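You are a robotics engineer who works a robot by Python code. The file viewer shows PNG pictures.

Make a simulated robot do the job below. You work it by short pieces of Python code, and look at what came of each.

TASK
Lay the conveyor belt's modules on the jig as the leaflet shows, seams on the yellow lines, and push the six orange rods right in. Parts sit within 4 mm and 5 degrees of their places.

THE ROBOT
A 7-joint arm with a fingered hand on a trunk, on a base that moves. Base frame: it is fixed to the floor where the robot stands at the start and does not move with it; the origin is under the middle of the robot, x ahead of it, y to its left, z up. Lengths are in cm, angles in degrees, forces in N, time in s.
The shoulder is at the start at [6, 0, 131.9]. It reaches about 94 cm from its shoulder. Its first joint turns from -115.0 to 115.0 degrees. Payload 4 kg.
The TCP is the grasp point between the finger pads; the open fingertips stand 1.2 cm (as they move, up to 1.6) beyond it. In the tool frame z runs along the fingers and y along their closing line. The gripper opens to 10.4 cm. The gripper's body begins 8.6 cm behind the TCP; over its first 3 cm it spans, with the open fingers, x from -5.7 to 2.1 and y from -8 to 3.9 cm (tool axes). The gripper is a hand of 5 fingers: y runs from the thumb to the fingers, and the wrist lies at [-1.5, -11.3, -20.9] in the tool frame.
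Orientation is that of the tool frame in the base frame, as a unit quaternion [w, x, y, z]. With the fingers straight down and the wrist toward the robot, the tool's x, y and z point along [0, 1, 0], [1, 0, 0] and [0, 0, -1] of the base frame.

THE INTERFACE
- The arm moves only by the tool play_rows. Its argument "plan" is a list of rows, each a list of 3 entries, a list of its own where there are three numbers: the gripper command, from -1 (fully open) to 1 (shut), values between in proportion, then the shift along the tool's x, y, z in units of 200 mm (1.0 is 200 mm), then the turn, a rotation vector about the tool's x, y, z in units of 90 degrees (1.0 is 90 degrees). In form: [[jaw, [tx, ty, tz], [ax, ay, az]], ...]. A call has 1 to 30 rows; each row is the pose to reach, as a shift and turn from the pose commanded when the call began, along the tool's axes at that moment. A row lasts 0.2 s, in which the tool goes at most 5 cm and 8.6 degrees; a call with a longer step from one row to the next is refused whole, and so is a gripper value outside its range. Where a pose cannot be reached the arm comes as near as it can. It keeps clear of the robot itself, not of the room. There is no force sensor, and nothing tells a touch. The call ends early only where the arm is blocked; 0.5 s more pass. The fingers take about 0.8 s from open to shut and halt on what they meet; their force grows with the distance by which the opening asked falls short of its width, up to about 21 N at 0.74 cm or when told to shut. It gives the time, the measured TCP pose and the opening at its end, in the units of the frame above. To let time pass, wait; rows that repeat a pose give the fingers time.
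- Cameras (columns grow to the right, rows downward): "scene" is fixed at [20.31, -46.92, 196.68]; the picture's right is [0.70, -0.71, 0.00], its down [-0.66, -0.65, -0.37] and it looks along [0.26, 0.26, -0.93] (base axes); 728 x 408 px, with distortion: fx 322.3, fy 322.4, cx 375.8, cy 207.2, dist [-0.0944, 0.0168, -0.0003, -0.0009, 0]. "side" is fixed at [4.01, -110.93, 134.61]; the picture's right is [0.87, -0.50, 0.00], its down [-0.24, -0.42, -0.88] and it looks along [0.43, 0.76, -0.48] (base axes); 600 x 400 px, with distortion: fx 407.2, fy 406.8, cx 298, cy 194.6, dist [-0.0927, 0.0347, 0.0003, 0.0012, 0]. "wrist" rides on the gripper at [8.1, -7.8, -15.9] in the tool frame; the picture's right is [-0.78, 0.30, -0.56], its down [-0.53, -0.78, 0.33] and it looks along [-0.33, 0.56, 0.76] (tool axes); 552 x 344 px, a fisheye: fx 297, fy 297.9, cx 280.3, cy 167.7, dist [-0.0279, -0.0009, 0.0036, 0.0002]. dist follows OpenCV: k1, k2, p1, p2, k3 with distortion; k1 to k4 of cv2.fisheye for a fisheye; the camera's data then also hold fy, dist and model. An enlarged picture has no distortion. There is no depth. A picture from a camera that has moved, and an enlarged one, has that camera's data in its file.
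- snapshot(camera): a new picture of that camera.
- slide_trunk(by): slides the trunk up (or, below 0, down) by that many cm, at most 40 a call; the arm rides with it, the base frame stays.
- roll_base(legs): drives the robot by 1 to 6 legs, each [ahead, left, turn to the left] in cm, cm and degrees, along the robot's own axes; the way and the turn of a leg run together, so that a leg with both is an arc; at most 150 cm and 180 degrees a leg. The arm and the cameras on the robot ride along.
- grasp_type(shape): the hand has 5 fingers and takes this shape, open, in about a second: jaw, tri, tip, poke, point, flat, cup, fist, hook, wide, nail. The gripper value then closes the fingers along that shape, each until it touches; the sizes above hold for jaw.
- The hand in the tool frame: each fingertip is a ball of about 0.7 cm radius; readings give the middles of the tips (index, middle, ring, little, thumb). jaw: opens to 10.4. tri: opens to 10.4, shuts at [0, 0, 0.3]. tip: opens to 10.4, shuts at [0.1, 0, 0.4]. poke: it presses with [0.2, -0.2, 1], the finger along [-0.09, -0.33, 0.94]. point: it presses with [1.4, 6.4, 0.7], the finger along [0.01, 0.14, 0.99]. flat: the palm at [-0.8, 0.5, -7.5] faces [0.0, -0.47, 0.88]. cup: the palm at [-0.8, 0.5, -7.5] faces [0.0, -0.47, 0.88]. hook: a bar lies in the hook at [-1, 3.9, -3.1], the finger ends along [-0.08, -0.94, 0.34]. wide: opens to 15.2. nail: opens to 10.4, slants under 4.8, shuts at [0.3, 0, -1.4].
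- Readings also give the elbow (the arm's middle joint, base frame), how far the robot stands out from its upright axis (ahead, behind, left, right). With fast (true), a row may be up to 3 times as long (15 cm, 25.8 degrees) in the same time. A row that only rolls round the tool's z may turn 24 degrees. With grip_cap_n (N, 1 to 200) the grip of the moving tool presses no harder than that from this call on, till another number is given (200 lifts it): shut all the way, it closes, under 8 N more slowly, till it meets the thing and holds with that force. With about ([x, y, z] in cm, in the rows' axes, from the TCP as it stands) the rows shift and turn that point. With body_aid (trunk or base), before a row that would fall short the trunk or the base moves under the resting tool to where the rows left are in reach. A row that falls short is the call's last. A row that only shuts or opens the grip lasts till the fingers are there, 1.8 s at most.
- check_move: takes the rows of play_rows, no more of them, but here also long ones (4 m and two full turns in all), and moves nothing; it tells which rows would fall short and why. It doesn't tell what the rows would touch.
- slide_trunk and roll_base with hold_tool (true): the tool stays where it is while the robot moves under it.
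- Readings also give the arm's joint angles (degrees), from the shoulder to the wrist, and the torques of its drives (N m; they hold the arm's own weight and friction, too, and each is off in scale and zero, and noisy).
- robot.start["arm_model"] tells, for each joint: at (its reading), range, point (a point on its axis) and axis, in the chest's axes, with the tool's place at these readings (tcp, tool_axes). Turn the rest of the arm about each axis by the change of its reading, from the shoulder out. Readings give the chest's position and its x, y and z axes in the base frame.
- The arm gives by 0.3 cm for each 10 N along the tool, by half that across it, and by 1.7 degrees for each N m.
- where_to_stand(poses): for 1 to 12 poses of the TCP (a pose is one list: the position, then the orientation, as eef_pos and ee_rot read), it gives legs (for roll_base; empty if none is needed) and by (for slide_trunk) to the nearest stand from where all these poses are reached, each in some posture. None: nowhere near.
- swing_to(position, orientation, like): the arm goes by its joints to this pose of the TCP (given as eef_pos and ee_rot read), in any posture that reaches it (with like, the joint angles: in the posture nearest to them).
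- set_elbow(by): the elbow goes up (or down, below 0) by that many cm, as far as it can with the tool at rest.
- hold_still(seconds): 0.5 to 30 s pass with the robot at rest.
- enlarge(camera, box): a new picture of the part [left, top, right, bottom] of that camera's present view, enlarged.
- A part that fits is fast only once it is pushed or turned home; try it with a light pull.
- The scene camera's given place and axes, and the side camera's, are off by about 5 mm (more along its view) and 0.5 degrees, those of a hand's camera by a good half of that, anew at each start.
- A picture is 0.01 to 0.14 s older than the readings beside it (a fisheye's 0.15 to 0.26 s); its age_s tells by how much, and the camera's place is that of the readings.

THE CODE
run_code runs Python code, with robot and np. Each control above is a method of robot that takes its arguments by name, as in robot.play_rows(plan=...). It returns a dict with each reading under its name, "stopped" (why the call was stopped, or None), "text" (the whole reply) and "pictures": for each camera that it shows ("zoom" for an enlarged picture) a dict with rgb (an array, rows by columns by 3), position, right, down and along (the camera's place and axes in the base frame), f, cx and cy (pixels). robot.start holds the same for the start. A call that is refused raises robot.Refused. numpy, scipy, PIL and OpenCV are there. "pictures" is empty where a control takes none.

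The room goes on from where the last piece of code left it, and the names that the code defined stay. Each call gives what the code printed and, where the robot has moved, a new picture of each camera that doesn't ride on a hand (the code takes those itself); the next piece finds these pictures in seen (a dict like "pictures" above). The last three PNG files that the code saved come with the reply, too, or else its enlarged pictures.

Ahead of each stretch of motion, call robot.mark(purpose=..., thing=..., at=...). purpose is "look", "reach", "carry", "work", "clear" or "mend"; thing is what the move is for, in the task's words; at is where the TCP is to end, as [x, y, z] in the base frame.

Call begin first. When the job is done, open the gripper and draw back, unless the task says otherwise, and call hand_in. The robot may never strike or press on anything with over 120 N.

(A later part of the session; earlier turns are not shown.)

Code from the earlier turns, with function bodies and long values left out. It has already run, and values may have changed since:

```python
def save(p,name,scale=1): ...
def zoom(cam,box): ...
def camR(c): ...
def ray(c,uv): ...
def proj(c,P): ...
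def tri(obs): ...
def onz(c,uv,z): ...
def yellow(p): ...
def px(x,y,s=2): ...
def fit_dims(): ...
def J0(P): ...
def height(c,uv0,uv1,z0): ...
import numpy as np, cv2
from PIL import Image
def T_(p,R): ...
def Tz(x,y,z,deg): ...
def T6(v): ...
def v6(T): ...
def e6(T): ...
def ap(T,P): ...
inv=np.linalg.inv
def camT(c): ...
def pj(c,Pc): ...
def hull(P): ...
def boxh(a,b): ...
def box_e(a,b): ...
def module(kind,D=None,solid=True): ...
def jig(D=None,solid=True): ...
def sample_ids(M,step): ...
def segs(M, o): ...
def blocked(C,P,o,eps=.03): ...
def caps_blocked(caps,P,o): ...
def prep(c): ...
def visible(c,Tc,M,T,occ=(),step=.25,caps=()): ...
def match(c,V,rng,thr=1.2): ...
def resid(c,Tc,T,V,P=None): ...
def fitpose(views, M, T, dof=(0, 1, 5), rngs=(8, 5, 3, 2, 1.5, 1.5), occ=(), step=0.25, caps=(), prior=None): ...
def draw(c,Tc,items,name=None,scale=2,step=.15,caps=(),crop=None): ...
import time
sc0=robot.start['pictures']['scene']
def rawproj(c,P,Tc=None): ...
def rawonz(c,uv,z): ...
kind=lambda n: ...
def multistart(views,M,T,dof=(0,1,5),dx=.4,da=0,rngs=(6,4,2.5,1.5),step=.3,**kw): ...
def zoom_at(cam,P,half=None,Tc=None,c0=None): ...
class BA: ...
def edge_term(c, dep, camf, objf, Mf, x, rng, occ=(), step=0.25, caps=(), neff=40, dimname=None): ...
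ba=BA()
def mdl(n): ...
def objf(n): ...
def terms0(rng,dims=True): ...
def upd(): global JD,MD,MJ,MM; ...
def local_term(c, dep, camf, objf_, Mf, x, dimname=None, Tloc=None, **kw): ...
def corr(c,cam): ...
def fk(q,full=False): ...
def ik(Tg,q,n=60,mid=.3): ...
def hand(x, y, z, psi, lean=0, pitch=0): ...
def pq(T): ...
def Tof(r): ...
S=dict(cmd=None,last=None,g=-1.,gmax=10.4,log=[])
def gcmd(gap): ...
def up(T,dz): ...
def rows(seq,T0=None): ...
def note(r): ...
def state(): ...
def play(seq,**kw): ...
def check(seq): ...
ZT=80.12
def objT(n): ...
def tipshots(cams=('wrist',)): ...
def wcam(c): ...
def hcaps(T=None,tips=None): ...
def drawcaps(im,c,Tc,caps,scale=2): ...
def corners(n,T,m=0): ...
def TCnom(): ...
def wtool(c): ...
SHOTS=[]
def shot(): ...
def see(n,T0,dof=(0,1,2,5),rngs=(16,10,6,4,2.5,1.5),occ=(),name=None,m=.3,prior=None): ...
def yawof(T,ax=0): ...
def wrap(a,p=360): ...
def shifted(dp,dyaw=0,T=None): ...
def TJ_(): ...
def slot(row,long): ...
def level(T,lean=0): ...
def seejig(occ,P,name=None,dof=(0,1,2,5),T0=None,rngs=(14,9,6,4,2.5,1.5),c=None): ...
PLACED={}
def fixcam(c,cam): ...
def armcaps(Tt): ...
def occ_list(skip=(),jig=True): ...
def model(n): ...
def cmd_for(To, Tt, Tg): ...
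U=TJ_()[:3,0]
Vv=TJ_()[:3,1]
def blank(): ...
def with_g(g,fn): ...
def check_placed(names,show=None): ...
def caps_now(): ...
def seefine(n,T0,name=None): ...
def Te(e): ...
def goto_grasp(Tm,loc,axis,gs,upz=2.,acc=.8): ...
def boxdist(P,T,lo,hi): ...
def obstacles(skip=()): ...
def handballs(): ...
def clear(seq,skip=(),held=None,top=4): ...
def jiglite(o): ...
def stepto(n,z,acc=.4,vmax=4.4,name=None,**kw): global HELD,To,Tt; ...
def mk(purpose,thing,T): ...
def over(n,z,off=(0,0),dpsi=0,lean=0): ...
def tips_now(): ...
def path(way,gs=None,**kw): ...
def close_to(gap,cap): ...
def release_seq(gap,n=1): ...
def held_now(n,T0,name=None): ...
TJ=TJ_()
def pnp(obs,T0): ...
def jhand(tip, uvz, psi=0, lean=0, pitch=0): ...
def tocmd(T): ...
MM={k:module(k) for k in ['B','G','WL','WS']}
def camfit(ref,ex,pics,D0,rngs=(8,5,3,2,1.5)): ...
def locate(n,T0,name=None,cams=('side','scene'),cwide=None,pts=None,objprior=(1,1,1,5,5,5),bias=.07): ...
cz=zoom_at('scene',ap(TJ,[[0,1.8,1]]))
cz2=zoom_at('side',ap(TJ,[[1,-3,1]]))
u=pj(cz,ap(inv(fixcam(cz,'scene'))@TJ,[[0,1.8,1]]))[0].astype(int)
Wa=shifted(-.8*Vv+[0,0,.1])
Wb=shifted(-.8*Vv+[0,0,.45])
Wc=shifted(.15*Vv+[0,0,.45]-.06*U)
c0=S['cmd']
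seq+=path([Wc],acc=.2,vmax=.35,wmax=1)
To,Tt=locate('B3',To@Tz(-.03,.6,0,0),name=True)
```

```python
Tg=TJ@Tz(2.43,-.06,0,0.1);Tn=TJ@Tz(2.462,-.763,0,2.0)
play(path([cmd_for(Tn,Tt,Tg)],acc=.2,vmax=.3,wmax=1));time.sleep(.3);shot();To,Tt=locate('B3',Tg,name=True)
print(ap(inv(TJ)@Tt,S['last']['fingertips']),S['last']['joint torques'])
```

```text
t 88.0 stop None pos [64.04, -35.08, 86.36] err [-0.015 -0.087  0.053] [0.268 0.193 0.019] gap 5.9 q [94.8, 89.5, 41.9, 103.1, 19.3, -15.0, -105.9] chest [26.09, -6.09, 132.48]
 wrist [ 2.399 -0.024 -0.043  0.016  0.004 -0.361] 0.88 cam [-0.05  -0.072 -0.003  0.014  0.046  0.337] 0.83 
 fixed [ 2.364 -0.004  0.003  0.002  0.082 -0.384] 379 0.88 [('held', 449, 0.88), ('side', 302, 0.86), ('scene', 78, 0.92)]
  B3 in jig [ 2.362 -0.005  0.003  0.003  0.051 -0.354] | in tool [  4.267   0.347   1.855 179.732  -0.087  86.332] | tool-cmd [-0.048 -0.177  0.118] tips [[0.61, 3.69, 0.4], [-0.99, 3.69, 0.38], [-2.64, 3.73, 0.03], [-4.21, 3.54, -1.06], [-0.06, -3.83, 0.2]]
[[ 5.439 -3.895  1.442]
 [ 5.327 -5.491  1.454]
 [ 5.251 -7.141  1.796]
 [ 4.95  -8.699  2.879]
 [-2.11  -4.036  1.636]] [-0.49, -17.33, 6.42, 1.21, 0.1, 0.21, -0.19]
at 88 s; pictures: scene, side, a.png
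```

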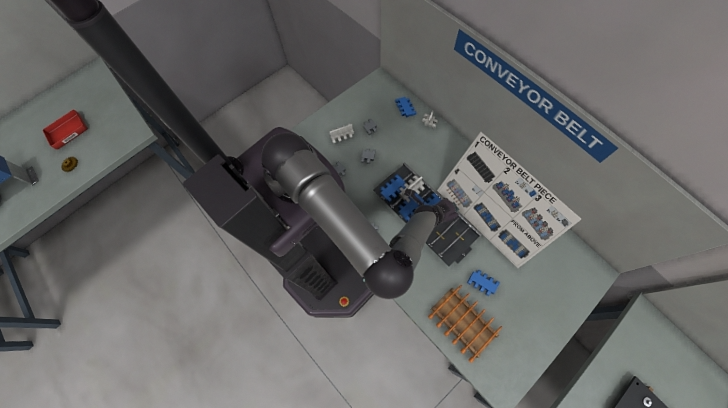

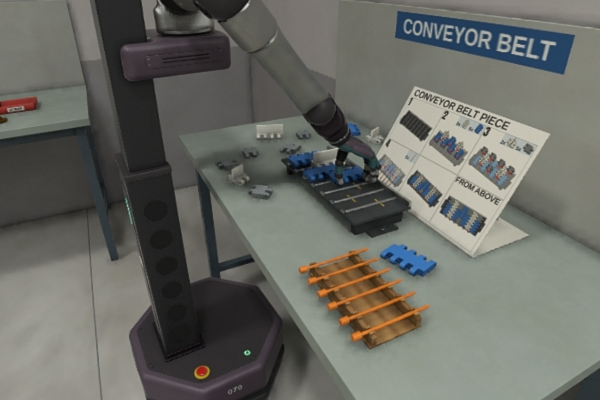

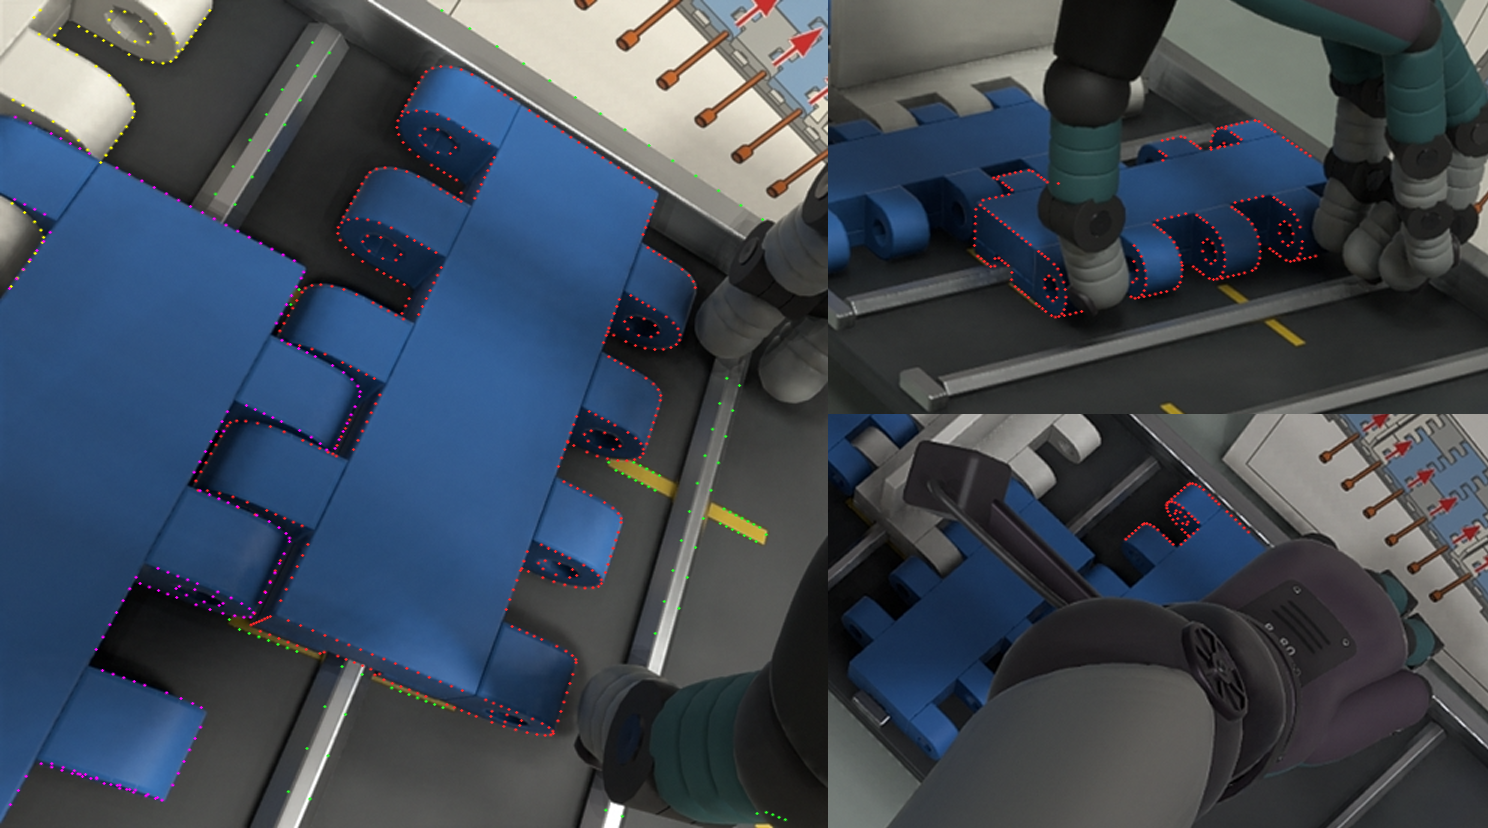

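```python
PLACED['B3']=inv(TJ)@To
hov=over('B2',5.3,(0,.25))
mk('reach','long blue module for row 5',up(hov,-4))
g=gcmd(11.3)
seq=path([shifted(-.6*Vv+[0,0,3]),shifted([0,1,8]),hand(74,-14,94,25),up(hov,5),hov],[S['g'],S['g'],g,g,g],blend=4);check(seq);clear(seq,top=8);print([round((1-g)/2*15.2,1) for g,T in seq])
```

```text
18 rows: every row is in reach
fingertips at the last pose, as now bent (base frame): [[96.2, 12.4, 85.0], [97.8, 11.7, 85.0], [99.2, 11.1, 85.4], [100.5, 10.2, 86.5], [93.5, 5.4, 85.2]]
clearance [('B3', (0.0, 0)), ('deck', (1.3, 0)), ('fence', (1.5, 0)), ('panel', (1.6, 17)), ('B2', (2.6, 17)), ('WL2fin', (4.0, 6)), ('table', (4.2, 17)), ('B4', (5.0, 0))] of 18
[6.0, 6.0, 6.0, 6.0, 7.9, 8.9, 9.9, 11.3, 11.3, 11.3, 11.3, 11.3, 11.3, 11.3, 11.3, 11.3, 11.3, 11.3]
at 88 s; pictures: scene, side
```

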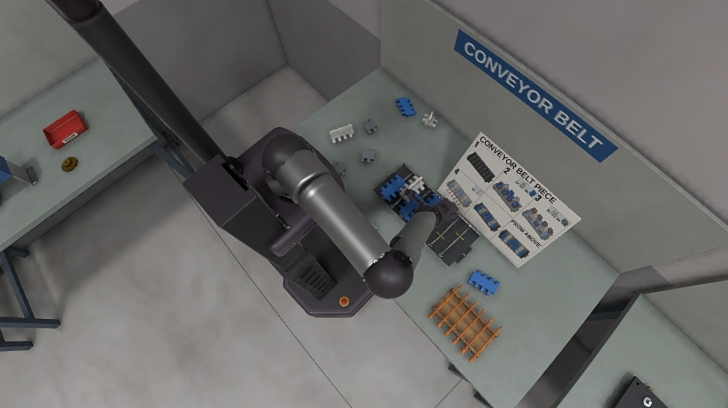

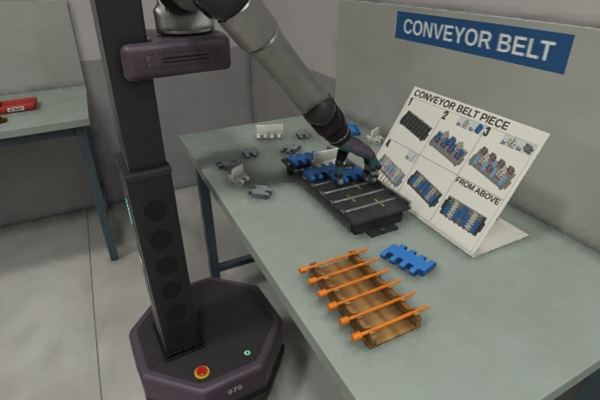

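```python
play(seq,grip_cap_n=12);time.sleep(.3);shot();Tm=seefine('B2',objT('B2'))
PLACED.update(check_placed(['B3','B4']))
assert np.linalg.norm(Tm[:3,3]-objT('B2')[:3,3])<.7
def goto_grasp(Tm,loc,axis,gap=None,upz=2.,acc=.8):
    tg=ap(Tm,loc);dp=tg-S['Tw'][:3,3];dy=wrap(yawof(Tm)-yawof(S['Tw'],axis),180);print('step',dp,dy)
    T1=shifted(dp,dy);sq=path([up(T1,min(upz,-dp[2]*.5)),T1],acc=acc,blend=1.5,vend=.5)
    if gap is not None: sq=[(gcmd(gap),T) for g,T in sq]
    play(sq)
goto_grasp(Tm,[0,.25,1.15],1)
time.sleep(.3);shot();Tm=seefine('B2',Tm,'a.png');print('in tool',e6(inv(S['Tw'])@Tm),S['last']['fingertips'])
save(zoom_at('side',Tm[:3,3]+[0,0,3]),'b.png',1.5)
```

```text
t 92.1 stop None pos [95.13, 9.07, 85.42] err [-0.072  0.179  0.   ] [-0.034  0.361 -0.147] gap 11.08 q [3.5, 92.5, 18.1, 44.4, 30.8, 33.5, -94.7] chest [26.31, -5.83, 132.48]
B2 [95.567  8.683 80.088 -0.006 -0.013 64.097] {'n': 397, 'inl': 0.93, 'rms': 0.28, 'sc': 314.5282057368364}
B3 [ 2.362  0.005 -0.005  0.106 -0.03  -0.361] {'n': 895, 'inl': 0.85, 'rms': 0.31, 'sc': 633.3127440992553}
B4 [-2.622  5.039 -0.006  0.104 -0.033  0.101] {'n': 792, 'inl': 0.84, 'rms': 0.33, 'sc': 549.2351377281014}
step [ 0.251 -0.013 -4.254] 0.13272570925781224
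t 93.9 stop None pos [95.33, 8.95, 81.14] err [-0.122  0.072 -0.026] [-0.035  0.361 -0.28 ] gap 11.15 q [2.0, 100.7, 18.0, 34.0, 30.1, 35.9, -94.4] chest [26.31, -5.83, 132.48]
B2 [95.711  8.704 80.032 -0.144  0.011 64.073] {'n': 312, 'inl': 0.89, 'rms': 0.28, 'sc': 240.39835199293086}
in tool [ -0.19   -0.054   1.122 179.657   0.149  89.757] [[0.65, 6.03, 0.19], [-1.07, 6.3, 0.15], [-2.81, 6.41, -0.17], [-4.27, 6.08, -2.2], [0.01, -6.4, -0.13]]
at 94 s; pictures: scene, side, a.png, b.png
```

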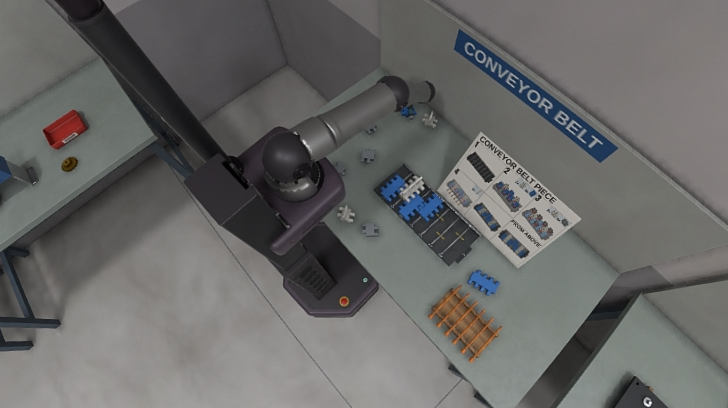

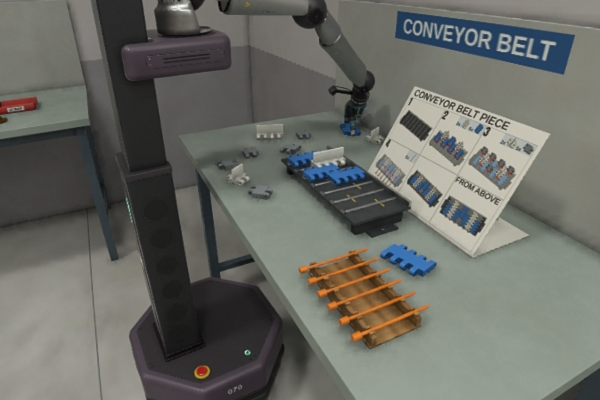

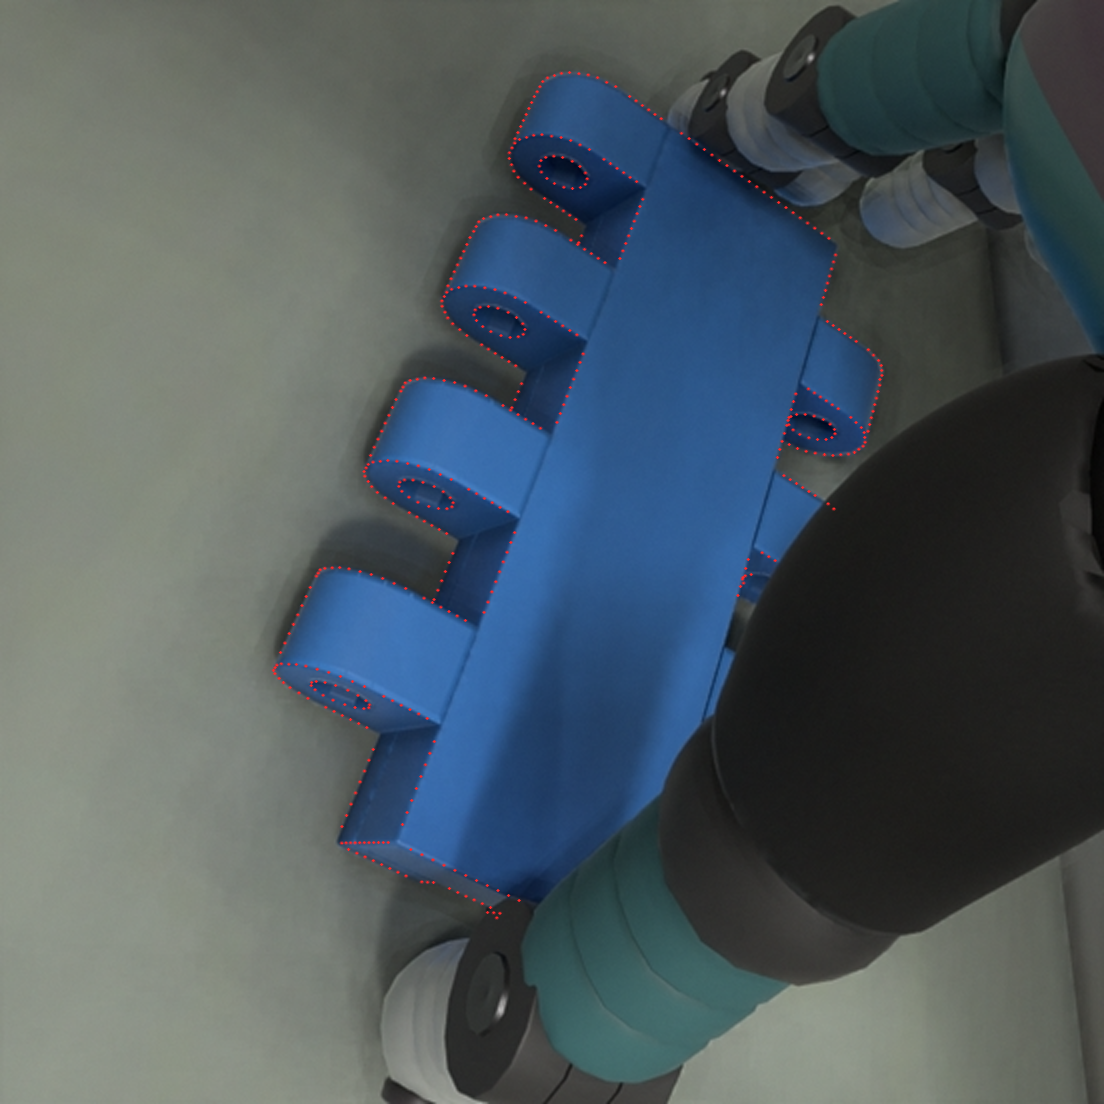

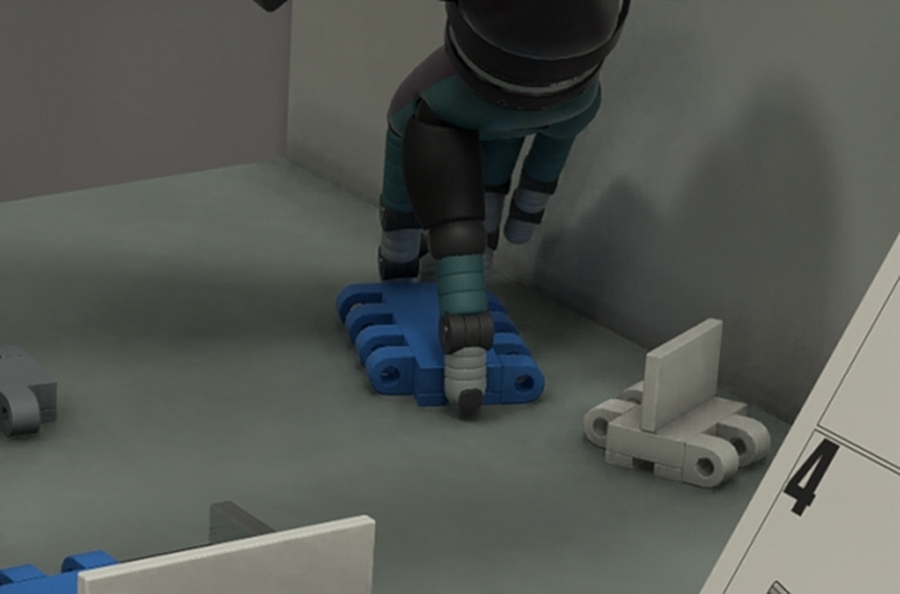

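```python
ims=[]
for k,sh in enumerate(SHOTS):
    t=sh['tips']
    if t[0][1]>5:
        im=cv2.resize(sh['w']['rgb'][100:200,260:380],None,fx=2.4,fy=2.4,interpolation=cv2.INTER_CUBIC);im=np.clip(im*1.7,0,255).astype(np.uint8)
        cv2.putText(im,'%d i%.2f m%.2f t%.2f'%(k,t[0][1],t[1][1],t[4][1]),(2,232),0,.55,(255,255,0),1);ims.append(im)
while len(ims)%5: ims.append(ims[0]*0)
Image.fromarray(np.vstack([np.hstack(ims[i:i+5]) for i in range(0,len(ims),5)])).save('a.png')
```

```text
at 94 s; pictures: a.png
```

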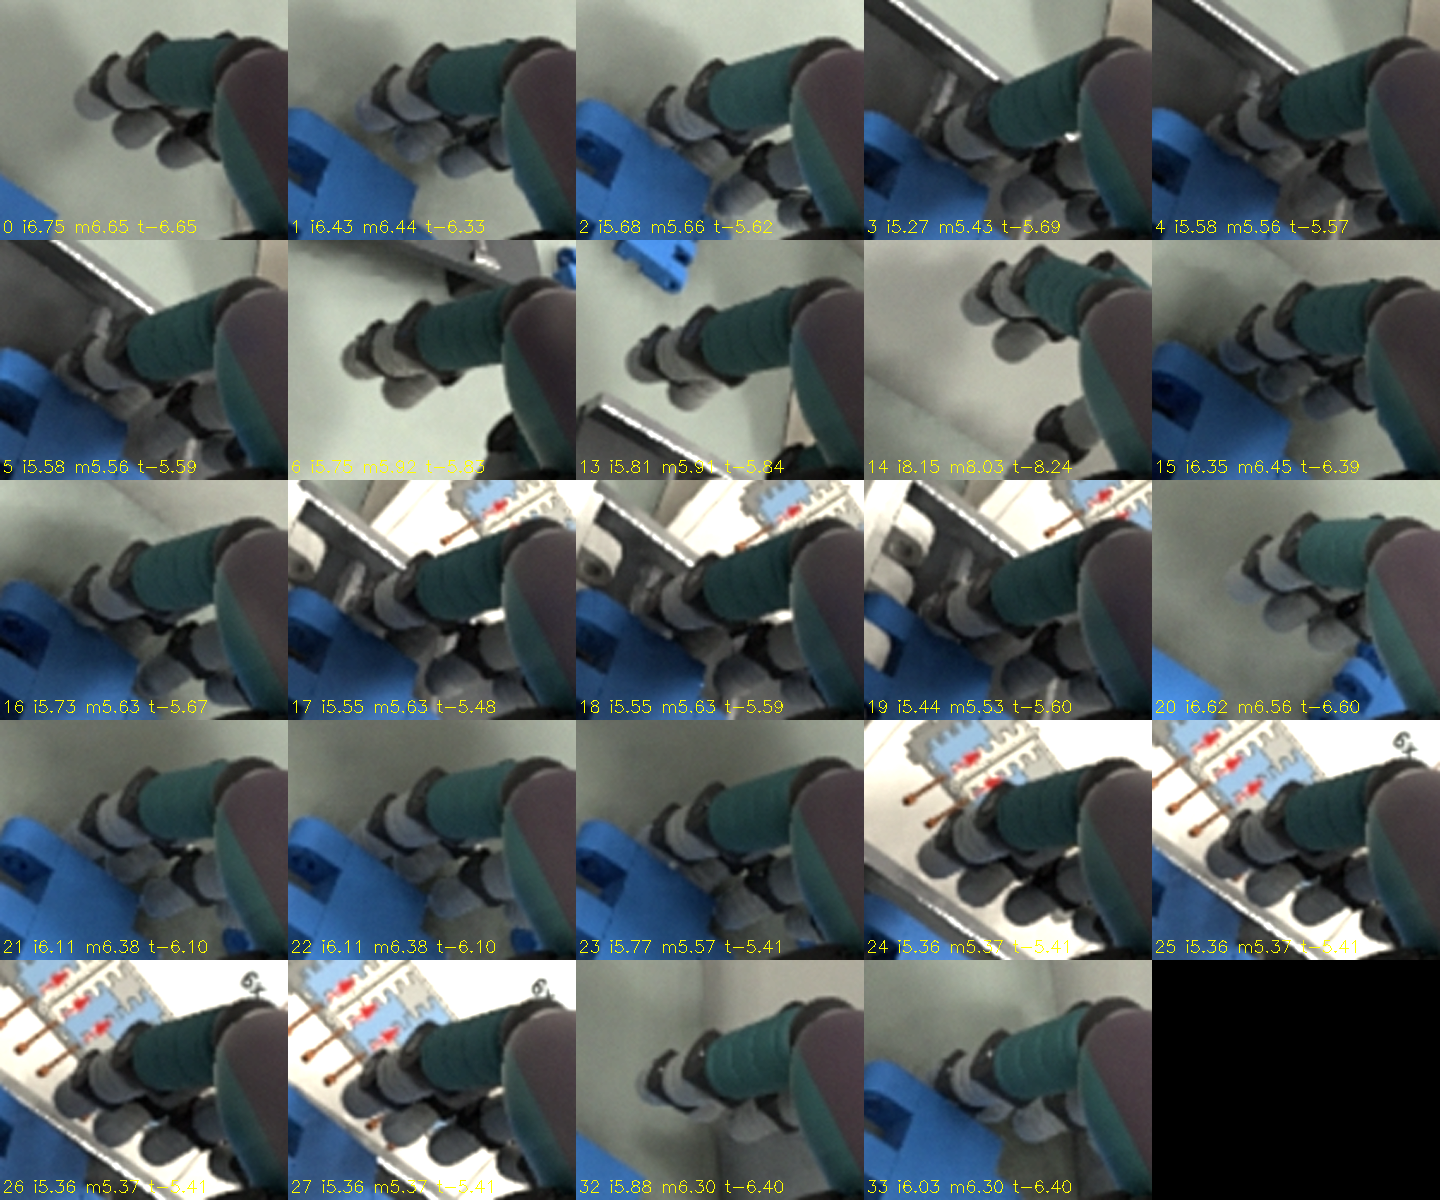

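```python
close_to(8.7,12);HELD=held_now('B2',Tm,'a.png');print(tips_now())
tgt=TJ_()@slot(5,True);hov=level(up(tgt,2.5)@inv(HELD))
mk('carry','long blue module to row 5',up(hov,-2.5))
play(path([up(S['cmd'],1.8)],acc=.8));time.sleep(.6);H2=held_now('B2',S['T']@HELD@Tz(0,0,-.15,0),'b.png');print(S['last']['fingertips'])
```

```text
t 95.2 stop None pos [95.38, 9.02, 81.16] err [-0.072  0.142 -0.006] [-0.06   0.249 -0.28 ] gap 9.22 q [1.9, 100.6, 17.9, 33.9, 30.1, 35.9, -94.3] chest [26.29, -5.81, 132.49]
[[0.66, 5.25, 0.42], [-1.07, 5.28, 0.32], [-2.7, 4.47, 0.11], [-4.13, 4.62, -1.31], [0.0, -5.82, 0.16]]
{'n': 281, 'inl': 0.9, 'rms': 0.28, 'sc': 219.8402638586987} in tool [ -0.142  -0.016   1.117 179.551  -0.053  89.969]
[[ 0.617  5.282  0.466]
 [-1.082  5.216  0.366]
 [-2.682  4.435  0.166]
 [-4.204  4.506 -1.234]
 [-0.004 -5.862  0.266]]
t 97.2 stop None pos [95.46, 8.79, 82.85] err [ 0.008 -0.088 -0.116] [-0.035  0.361 -0.28 ] gap 9.83 q [3.0, 97.1, 18.3, 38.7, 30.0, 34.8, -94.6] chest [26.32, -5.83, 132.48]
{'n': 280, 'inl': 0.84, 'rms': 0.28, 'sc': 206.43689183857538} in tool [ -0.129  -0.066   1.169 179.519   0.77   90.124]
[[0.56, 5.4, 0.41], [-1.07, 5.28, 0.32], [-2.7, 4.47, 0.11], [-4.3, 4.53, -1.37], [0.0, -5.82, 0.16]]
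at 97 s; pictures: scene, side, a.png, b.png
```

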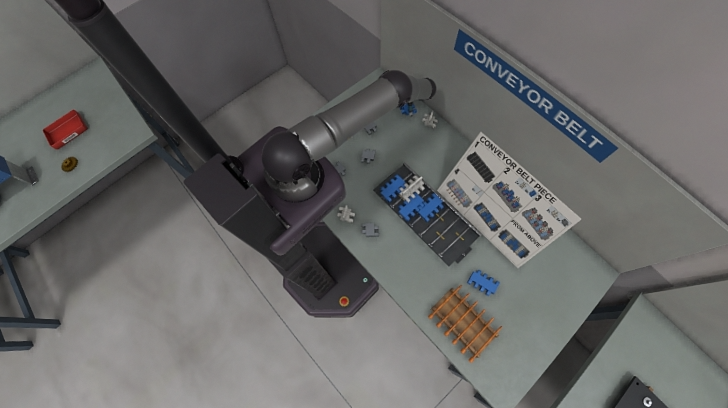

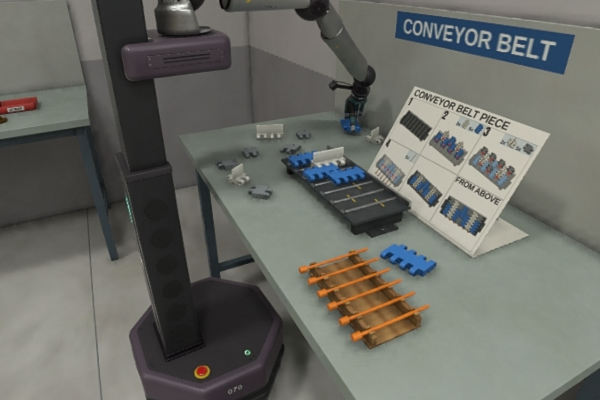

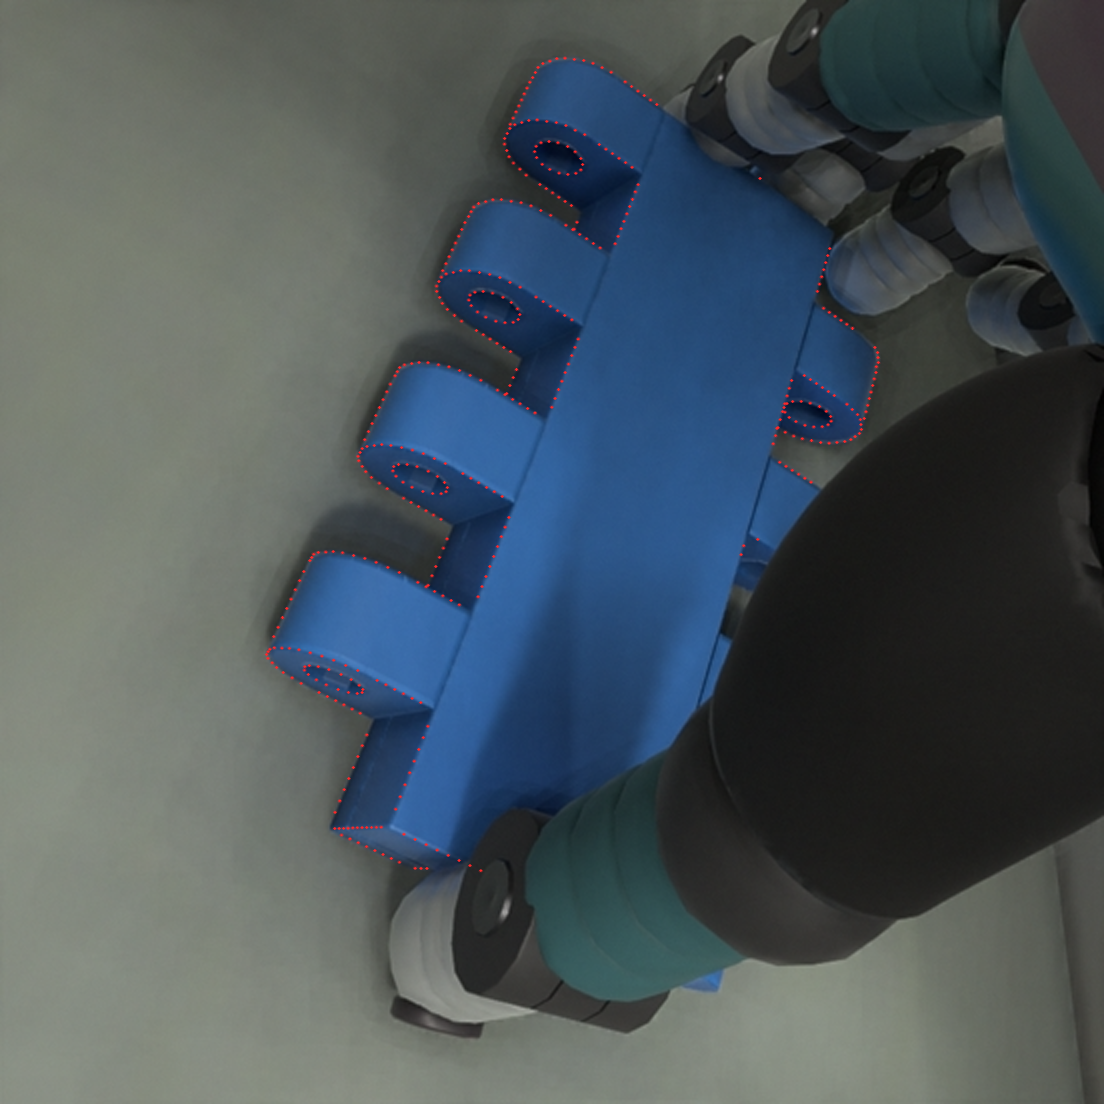

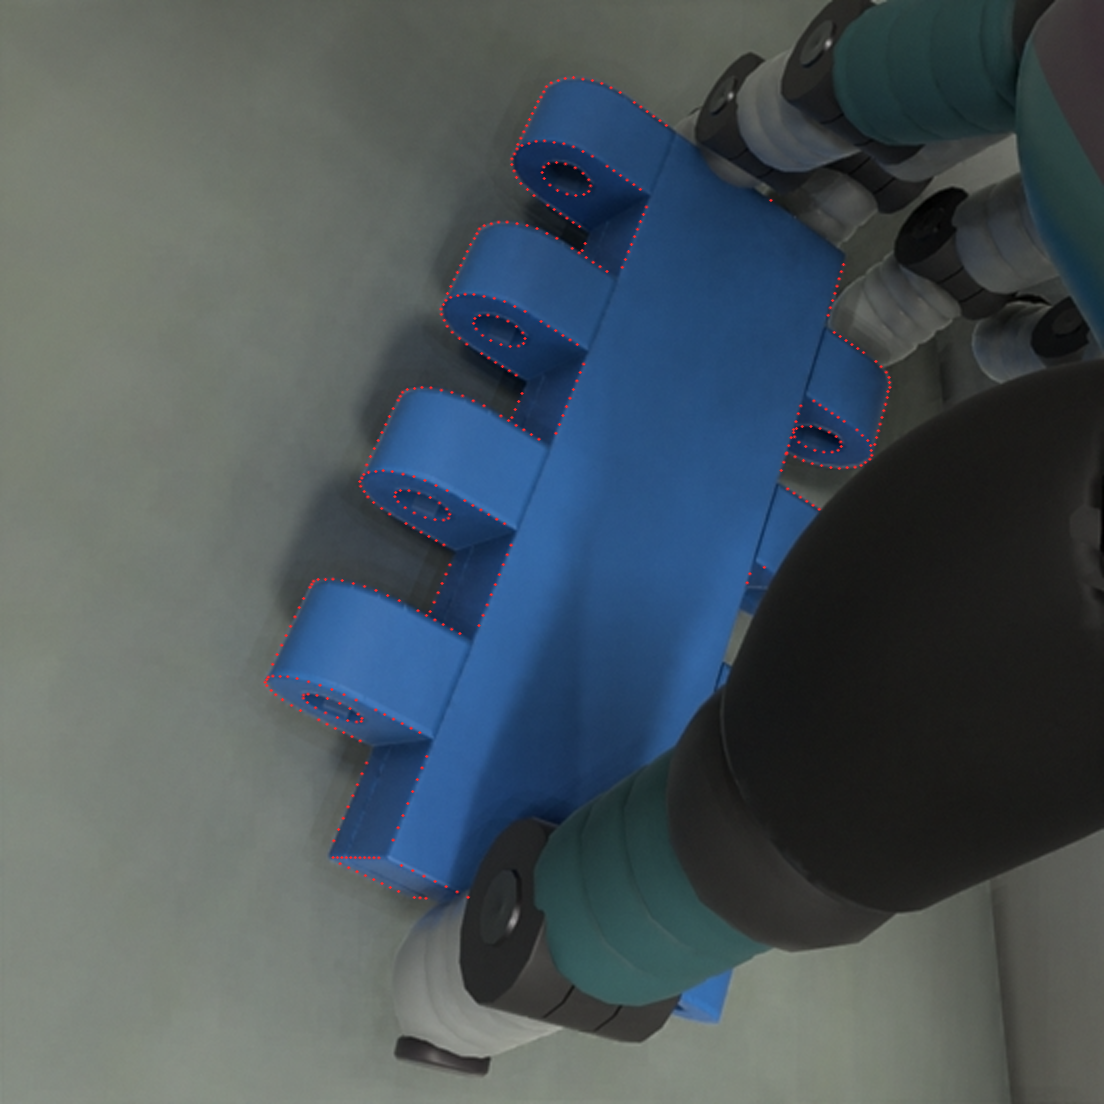

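```python
HELD=H2;hov=level(up(tgt,2.4)@inv(HELD))
seq=path([shifted([-1,0,8]),hand(72,-16,94,25),up(hov,5.),hov],blend=5,acc=1.2);check(seq);clear(seq,['B2'],('B2',HELD),6)
play(seq);time.sleep(.3);shot();To,Tt=locate('B2',S['Tw']@HELD,name=True)
```

```text
20 rows: every row is in reach
fingertips at the last pose, as now bent (base frame): [[65.2, -35.3, 87.8], [65.0, -37.0, 87.9], [64.1, -38.5, 88.1], [64.1, -40.1, 89.5], [54.0, -35.2, 88.0]]
clearance [('B3', (0.8, 19)), ('panel', (1.2, 0)), ('table', (2.1, 0)), ('deck', (2.3, 19)), ('WL2fin', (3.3, 13)), ('WS1', (3.5, 0))] of 20
t 102.5 stop None pos [59.74, -35.72, 88.11] err [-0.103 -0.159 -0.046] [-0.157  0.167 -0.005] gap 8.75 q [100.4, 84.1, 40.1, 107.5, 19.8, -9.2, -111.2] chest [26.12, -6.13, 132.11]
 wrist [-2.875 -5.163  2.803 -3.7    1.673 -0.844] 0.32 cam [-0.103 -0.078  0.039 -0.065  0.001 -0.065] 0.81 
 fixed [-3.088 -5.054  2.783 -3.366  1.674 -0.607] 371 0.24 [('held', 326, 0.33), ('side', 364, 0.2)]
  B2 in jig [-2.882 -5.151  2.827 -3.742  1.921 -0.888] | in tool [ -0.142  -0.39    0.828 176.377  -1.76   90.826] | tool-cmd [-0.078 -0.123  0.085] tips [[0.54, 5.07, 0.38], [-1.09, 5.08, 0.46], [-2.71, 5.04, 0.12], [-4.22, 5.01, -1.52], [0.05, -5.12, 0.36]]
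at 103 s; pictures: scene, side, a.png
```

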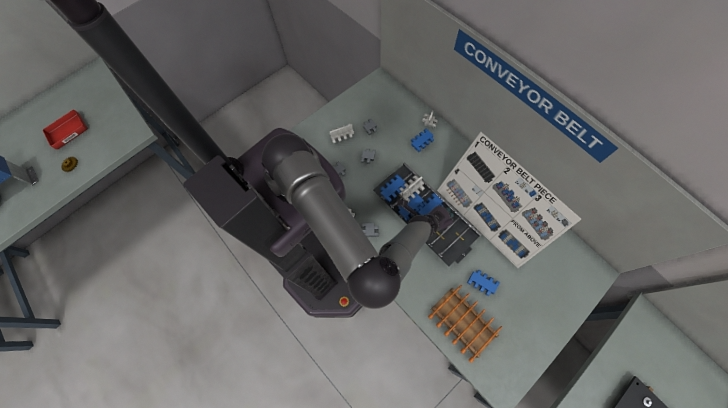

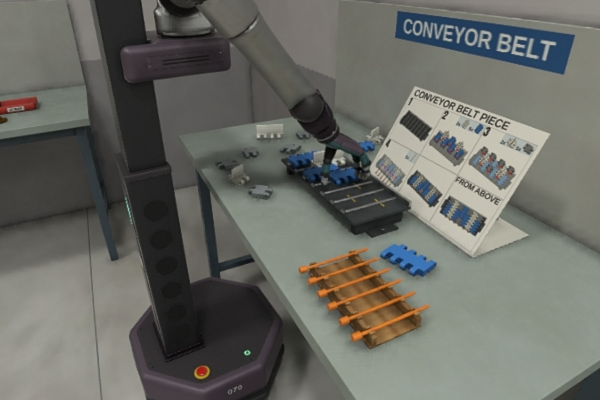

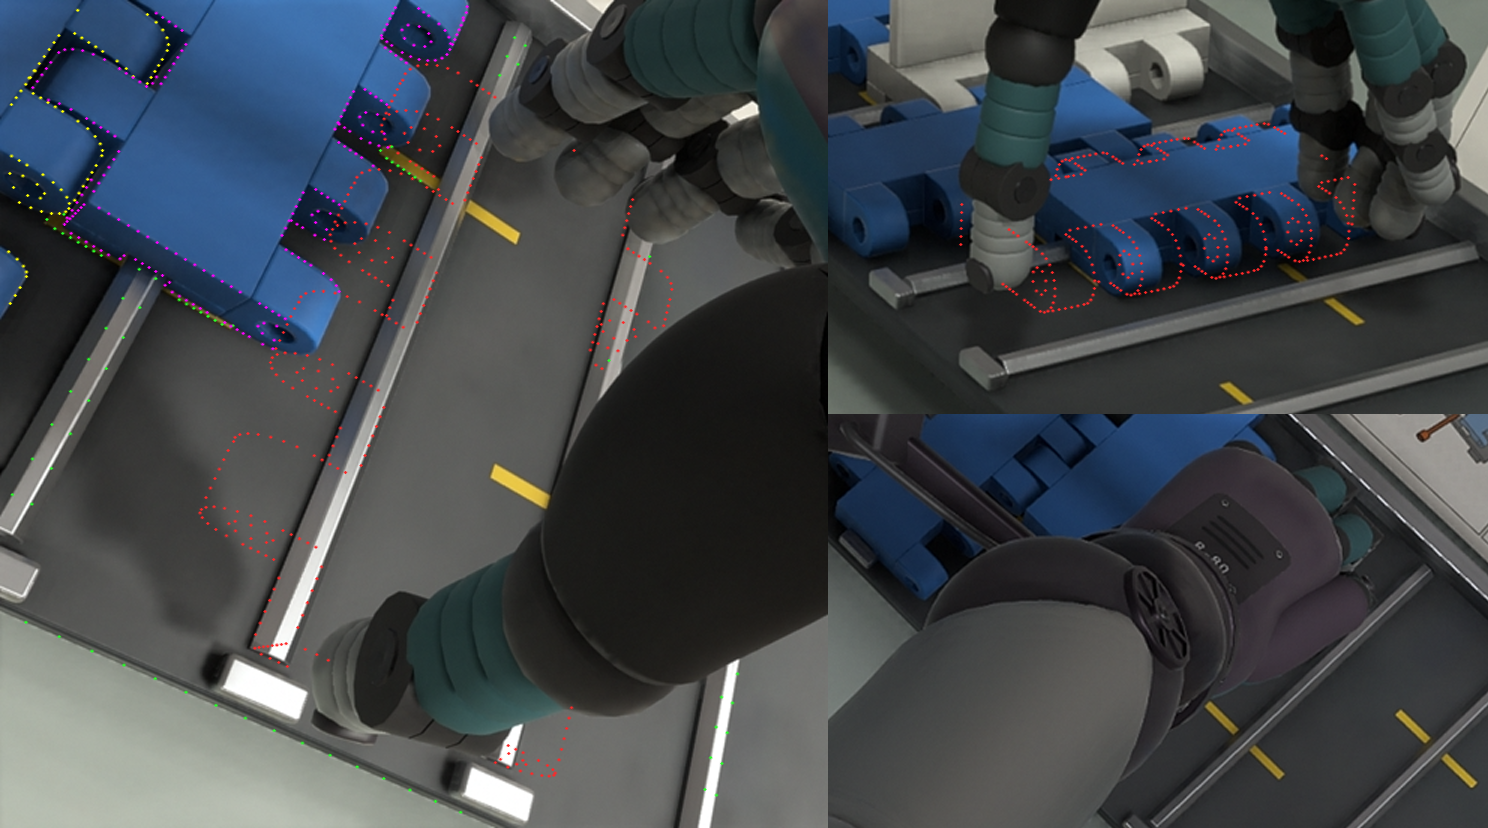

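```python
P=rawonz(sc0,(422,140),81.5);print(P)
c=zoom('scene',[372,105,472,165]);cs_=zoom_at('side',P);save(c,'a.png',2);save(cs_,'b.png',2)
for l in S['log'][-5:]: print(l[2],l[3])
```

```text
[87.887 -7.472 81.5  ]
[3.5, 92.5, 18.1, 44.4, 30.8, 33.5, -94.7] [-0.29, -24.62, 2.85, -6.09, 0.82, 0.13, -0.27]
[2.0, 100.7, 18.0, 34.0, 30.1, 35.9, -94.4] [-0.62, -24.96, 2.03, -5.99, 0.73, 0.21, -0.22]
[1.9, 100.6, 17.9, 33.9, 30.1, 35.9, -94.3] [-0.12, -23.24, 1.21, -5.29, 0.45, 0.22, -0.26]
[3.0, 97.1, 18.3, 38.7, 30.0, 34.8, -94.6] [0.15, -26.04, 2.56, -5.86, 0.81, 0.24, -0.28]
[100.4, 84.1, 40.1, 107.5, 19.8, -9.2, -111.2] [-0.45, -16.87, 5.85, 0.65, 0.03, 0.29, -0.25]
at 103 s; pictures: a.png, b.png
```

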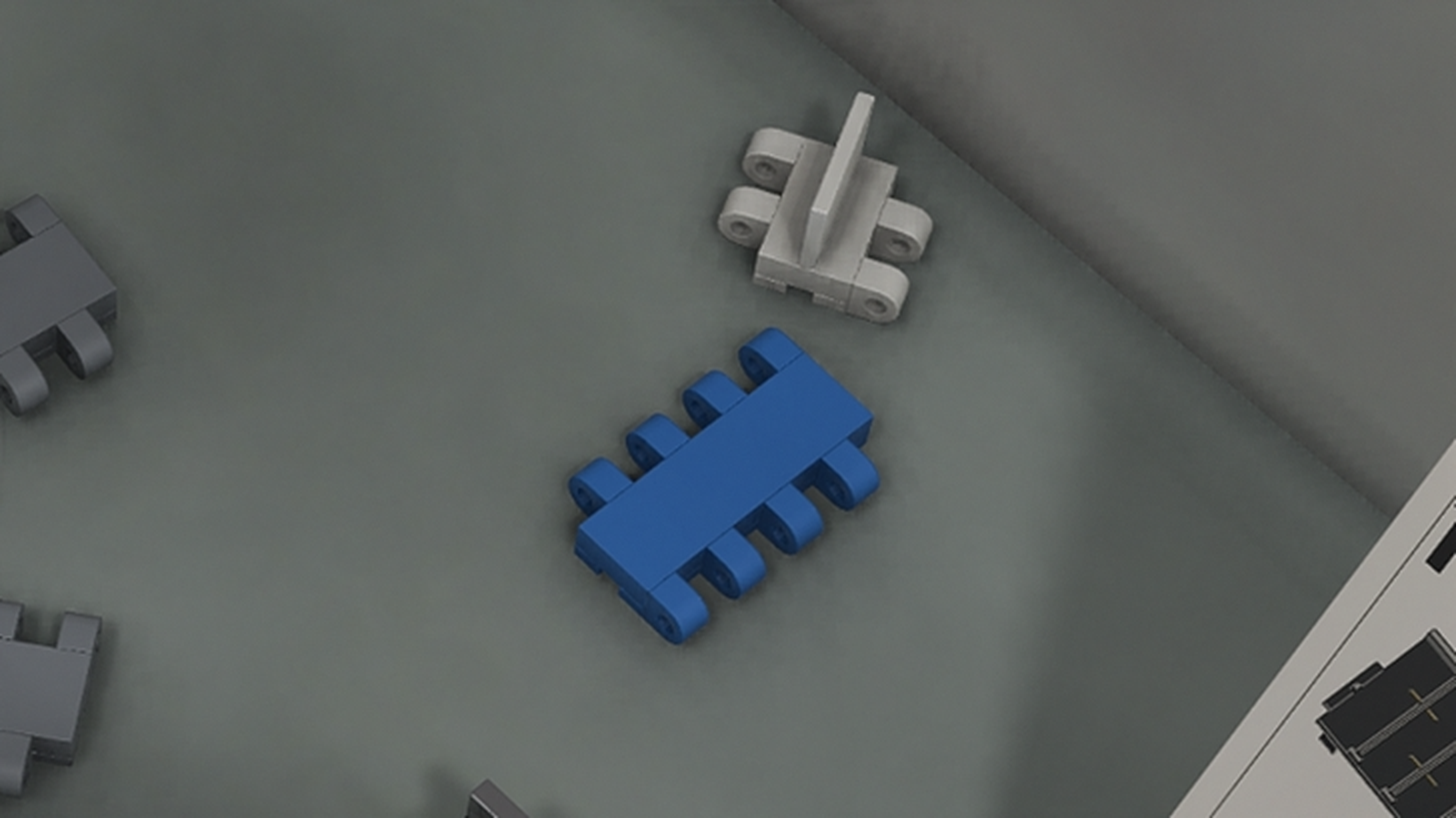

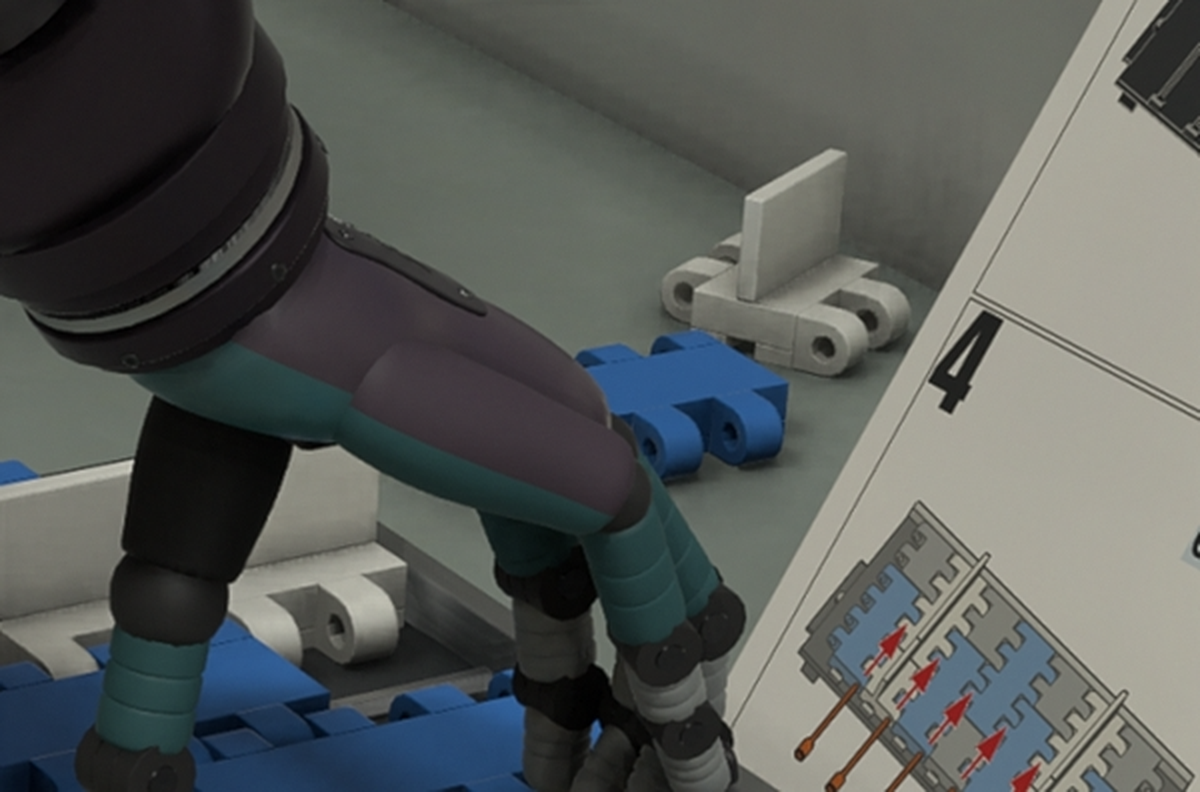

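```python
best=None
for a in(-14,-8,-2):
    T,i=multistart([(c,fixcam(c,'scene'))],MM['B'],Tz(87.3,-7.7,ZT,a),rngs=(12,8,5,3,2,1.5))
    if best is None or i['sc']>best[1]['sc']:best=(T,i)
print(e6(best[0]),best[1]);e=e6(best[0]);ba.x['B2']=np.array([e[0],e[1],e[5]])
T,i=fitpose([(c,fixcam(c,'scene'))],MM['WS'],objT('WS1'));print(e6(T),e6(objT('WS1')),i)
hov=over('B2',5.,(-1.88,0),90)
seq=path([up(S['cmd'],6),hand(72,-19,94,45),up(hov,5),hov],blend=4);check(seq);clear(seq,top=6)
c0=S['cmd'];pl=TJ_()@slot(5,True)@Tz(-1.88,0,1.15,0);pl=hand(*pl[:3,3],86.6)
S['cmd']=up(hov,-3.9);s2=path([up(hov,6),hand(68,-22,93,85),up(pl,7),pl],blend=4);S['cmd']=c0;check(seq[::2]+s2);blank()
```

```text
[87.501 -7.97  80.12   0.     0.    -4.867] {'n': 324, 'inl': 0.9, 'rms': 0.24, 'sc': 255.1373805751775}
[97.224 -3.812 80.123  0.     0.    22.765] [97.241 -3.815 80.123  0.     0.    22.787] {'n': 324, 'inl': 0.82, 'rms': 0.38, 'sc': 219.756031318405}
17 rows: every row is in reach
fingertips at the last pose, as now bent (base frame): [[85.4, -2.7, 84.7], [87.1, -2.9, 84.7], [88.8, -3.1, 85.0], [90.2, -3.2, 86.6], [85.1, -12.9, 84.8]]
clearance [('B3', (1.8, 0)), ('B2', (2.7, 16)), ('deck', (3.1, 0)), ('WL2fin', (3.2, 9)), ('table', (3.8, 16)), ('leaflet', (4.4, 16))] of 17
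25 rows: every row is in reach
fingertips at the last pose, as now bent (base frame): [[57.5, -30.5, 85.4], [59.2, -30.6, 85.4], [60.9, -30.8, 85.7], [62.3, -30.8, 87.3], [57.5, -40.7, 85.5]]
at 103 s; pictures: scene, side
```

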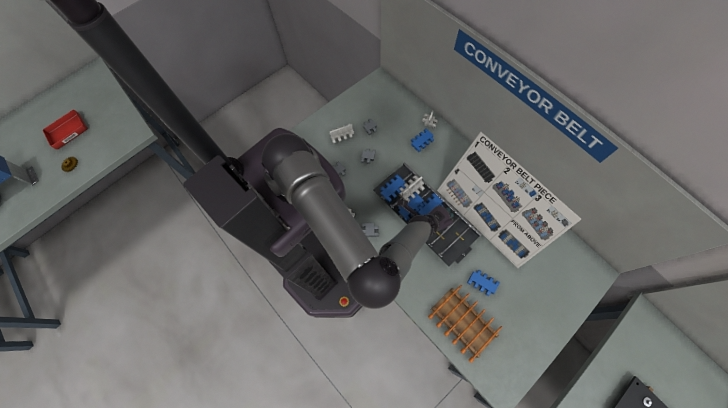

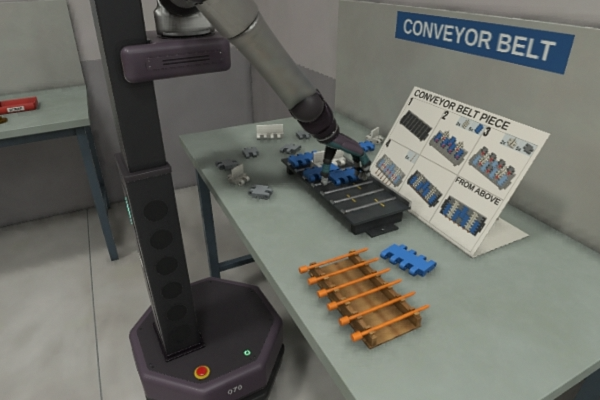

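```python
mk('mend','fallen blue module for row 5',up(hov,-3.8))
play(seq)
r=robot.grasp_type(shape='tri');note(r);S['gmax']=10.4;S['g']=-1.
time.sleep(.3);shot();Tm=seefine('B2',objT('B2'))
assert np.linalg.norm(Tm[:3,3]-objT('B2')[:3,3])<.7
goto_grasp(Tm,[-1.88,0,1.25],0,gap=7.8)
time.sleep(.3);shot();Tm=seefine('B2',Tm,'a.png');print('in tool',e6(inv(S['Tw'])@Tm),S['last']['fingertips'])
save(zoom_at('side',Tm[:3,3]+[0,0,2]),'b.png',2)
```

```text
t 107.2 stop None pos [85.64, -7.74, 85.13] err [0.013 0.07  0.01 ] [ 0.114 -0.005 -0.177] gap 8.75 q [28.8, 90.4, 28.7, 57.6, 7.8, 46.4, -116.5] chest [26.48, -5.93, 132.38]
B2 [87.731 -7.877 80.014 -0.124 -0.167 -4.857] {'n': 304, 'inl': 0.9, 'rms': 0.31, 'sc': 228.2492998882522}
step [ 0.187  0.159 -3.815] 0.04824596917555368
t 109.7 stop None pos [85.75, -7.75, 81.27] err [-0.065 -0.099 -0.035] [ 0.114 -0.005 -0.225] gap 7.53 q [27.4, 96.5, 28.7, 50.8, 7.4, 47.4, -117.8] chest [26.48, -5.92, 132.38]
B2 [87.74  -7.972 79.996 -0.088 -0.327 -4.71 ] {'n': 245, 'inl': 0.82, 'rms': 0.32, 'sc': 167.3055764045978}
in tool [ -1.823   0.055   1.3   179.91    0.287 179.917] [[0.93, 4.34, 0.42], [-0.91, 4.34, 0.42], [-2.55, -0.71, -5.72], [-3.62, -0.81, -6.31], [0.04, -4.14, 0.41]]
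at 110 s; pictures: scene, side, a.png, b.png
```

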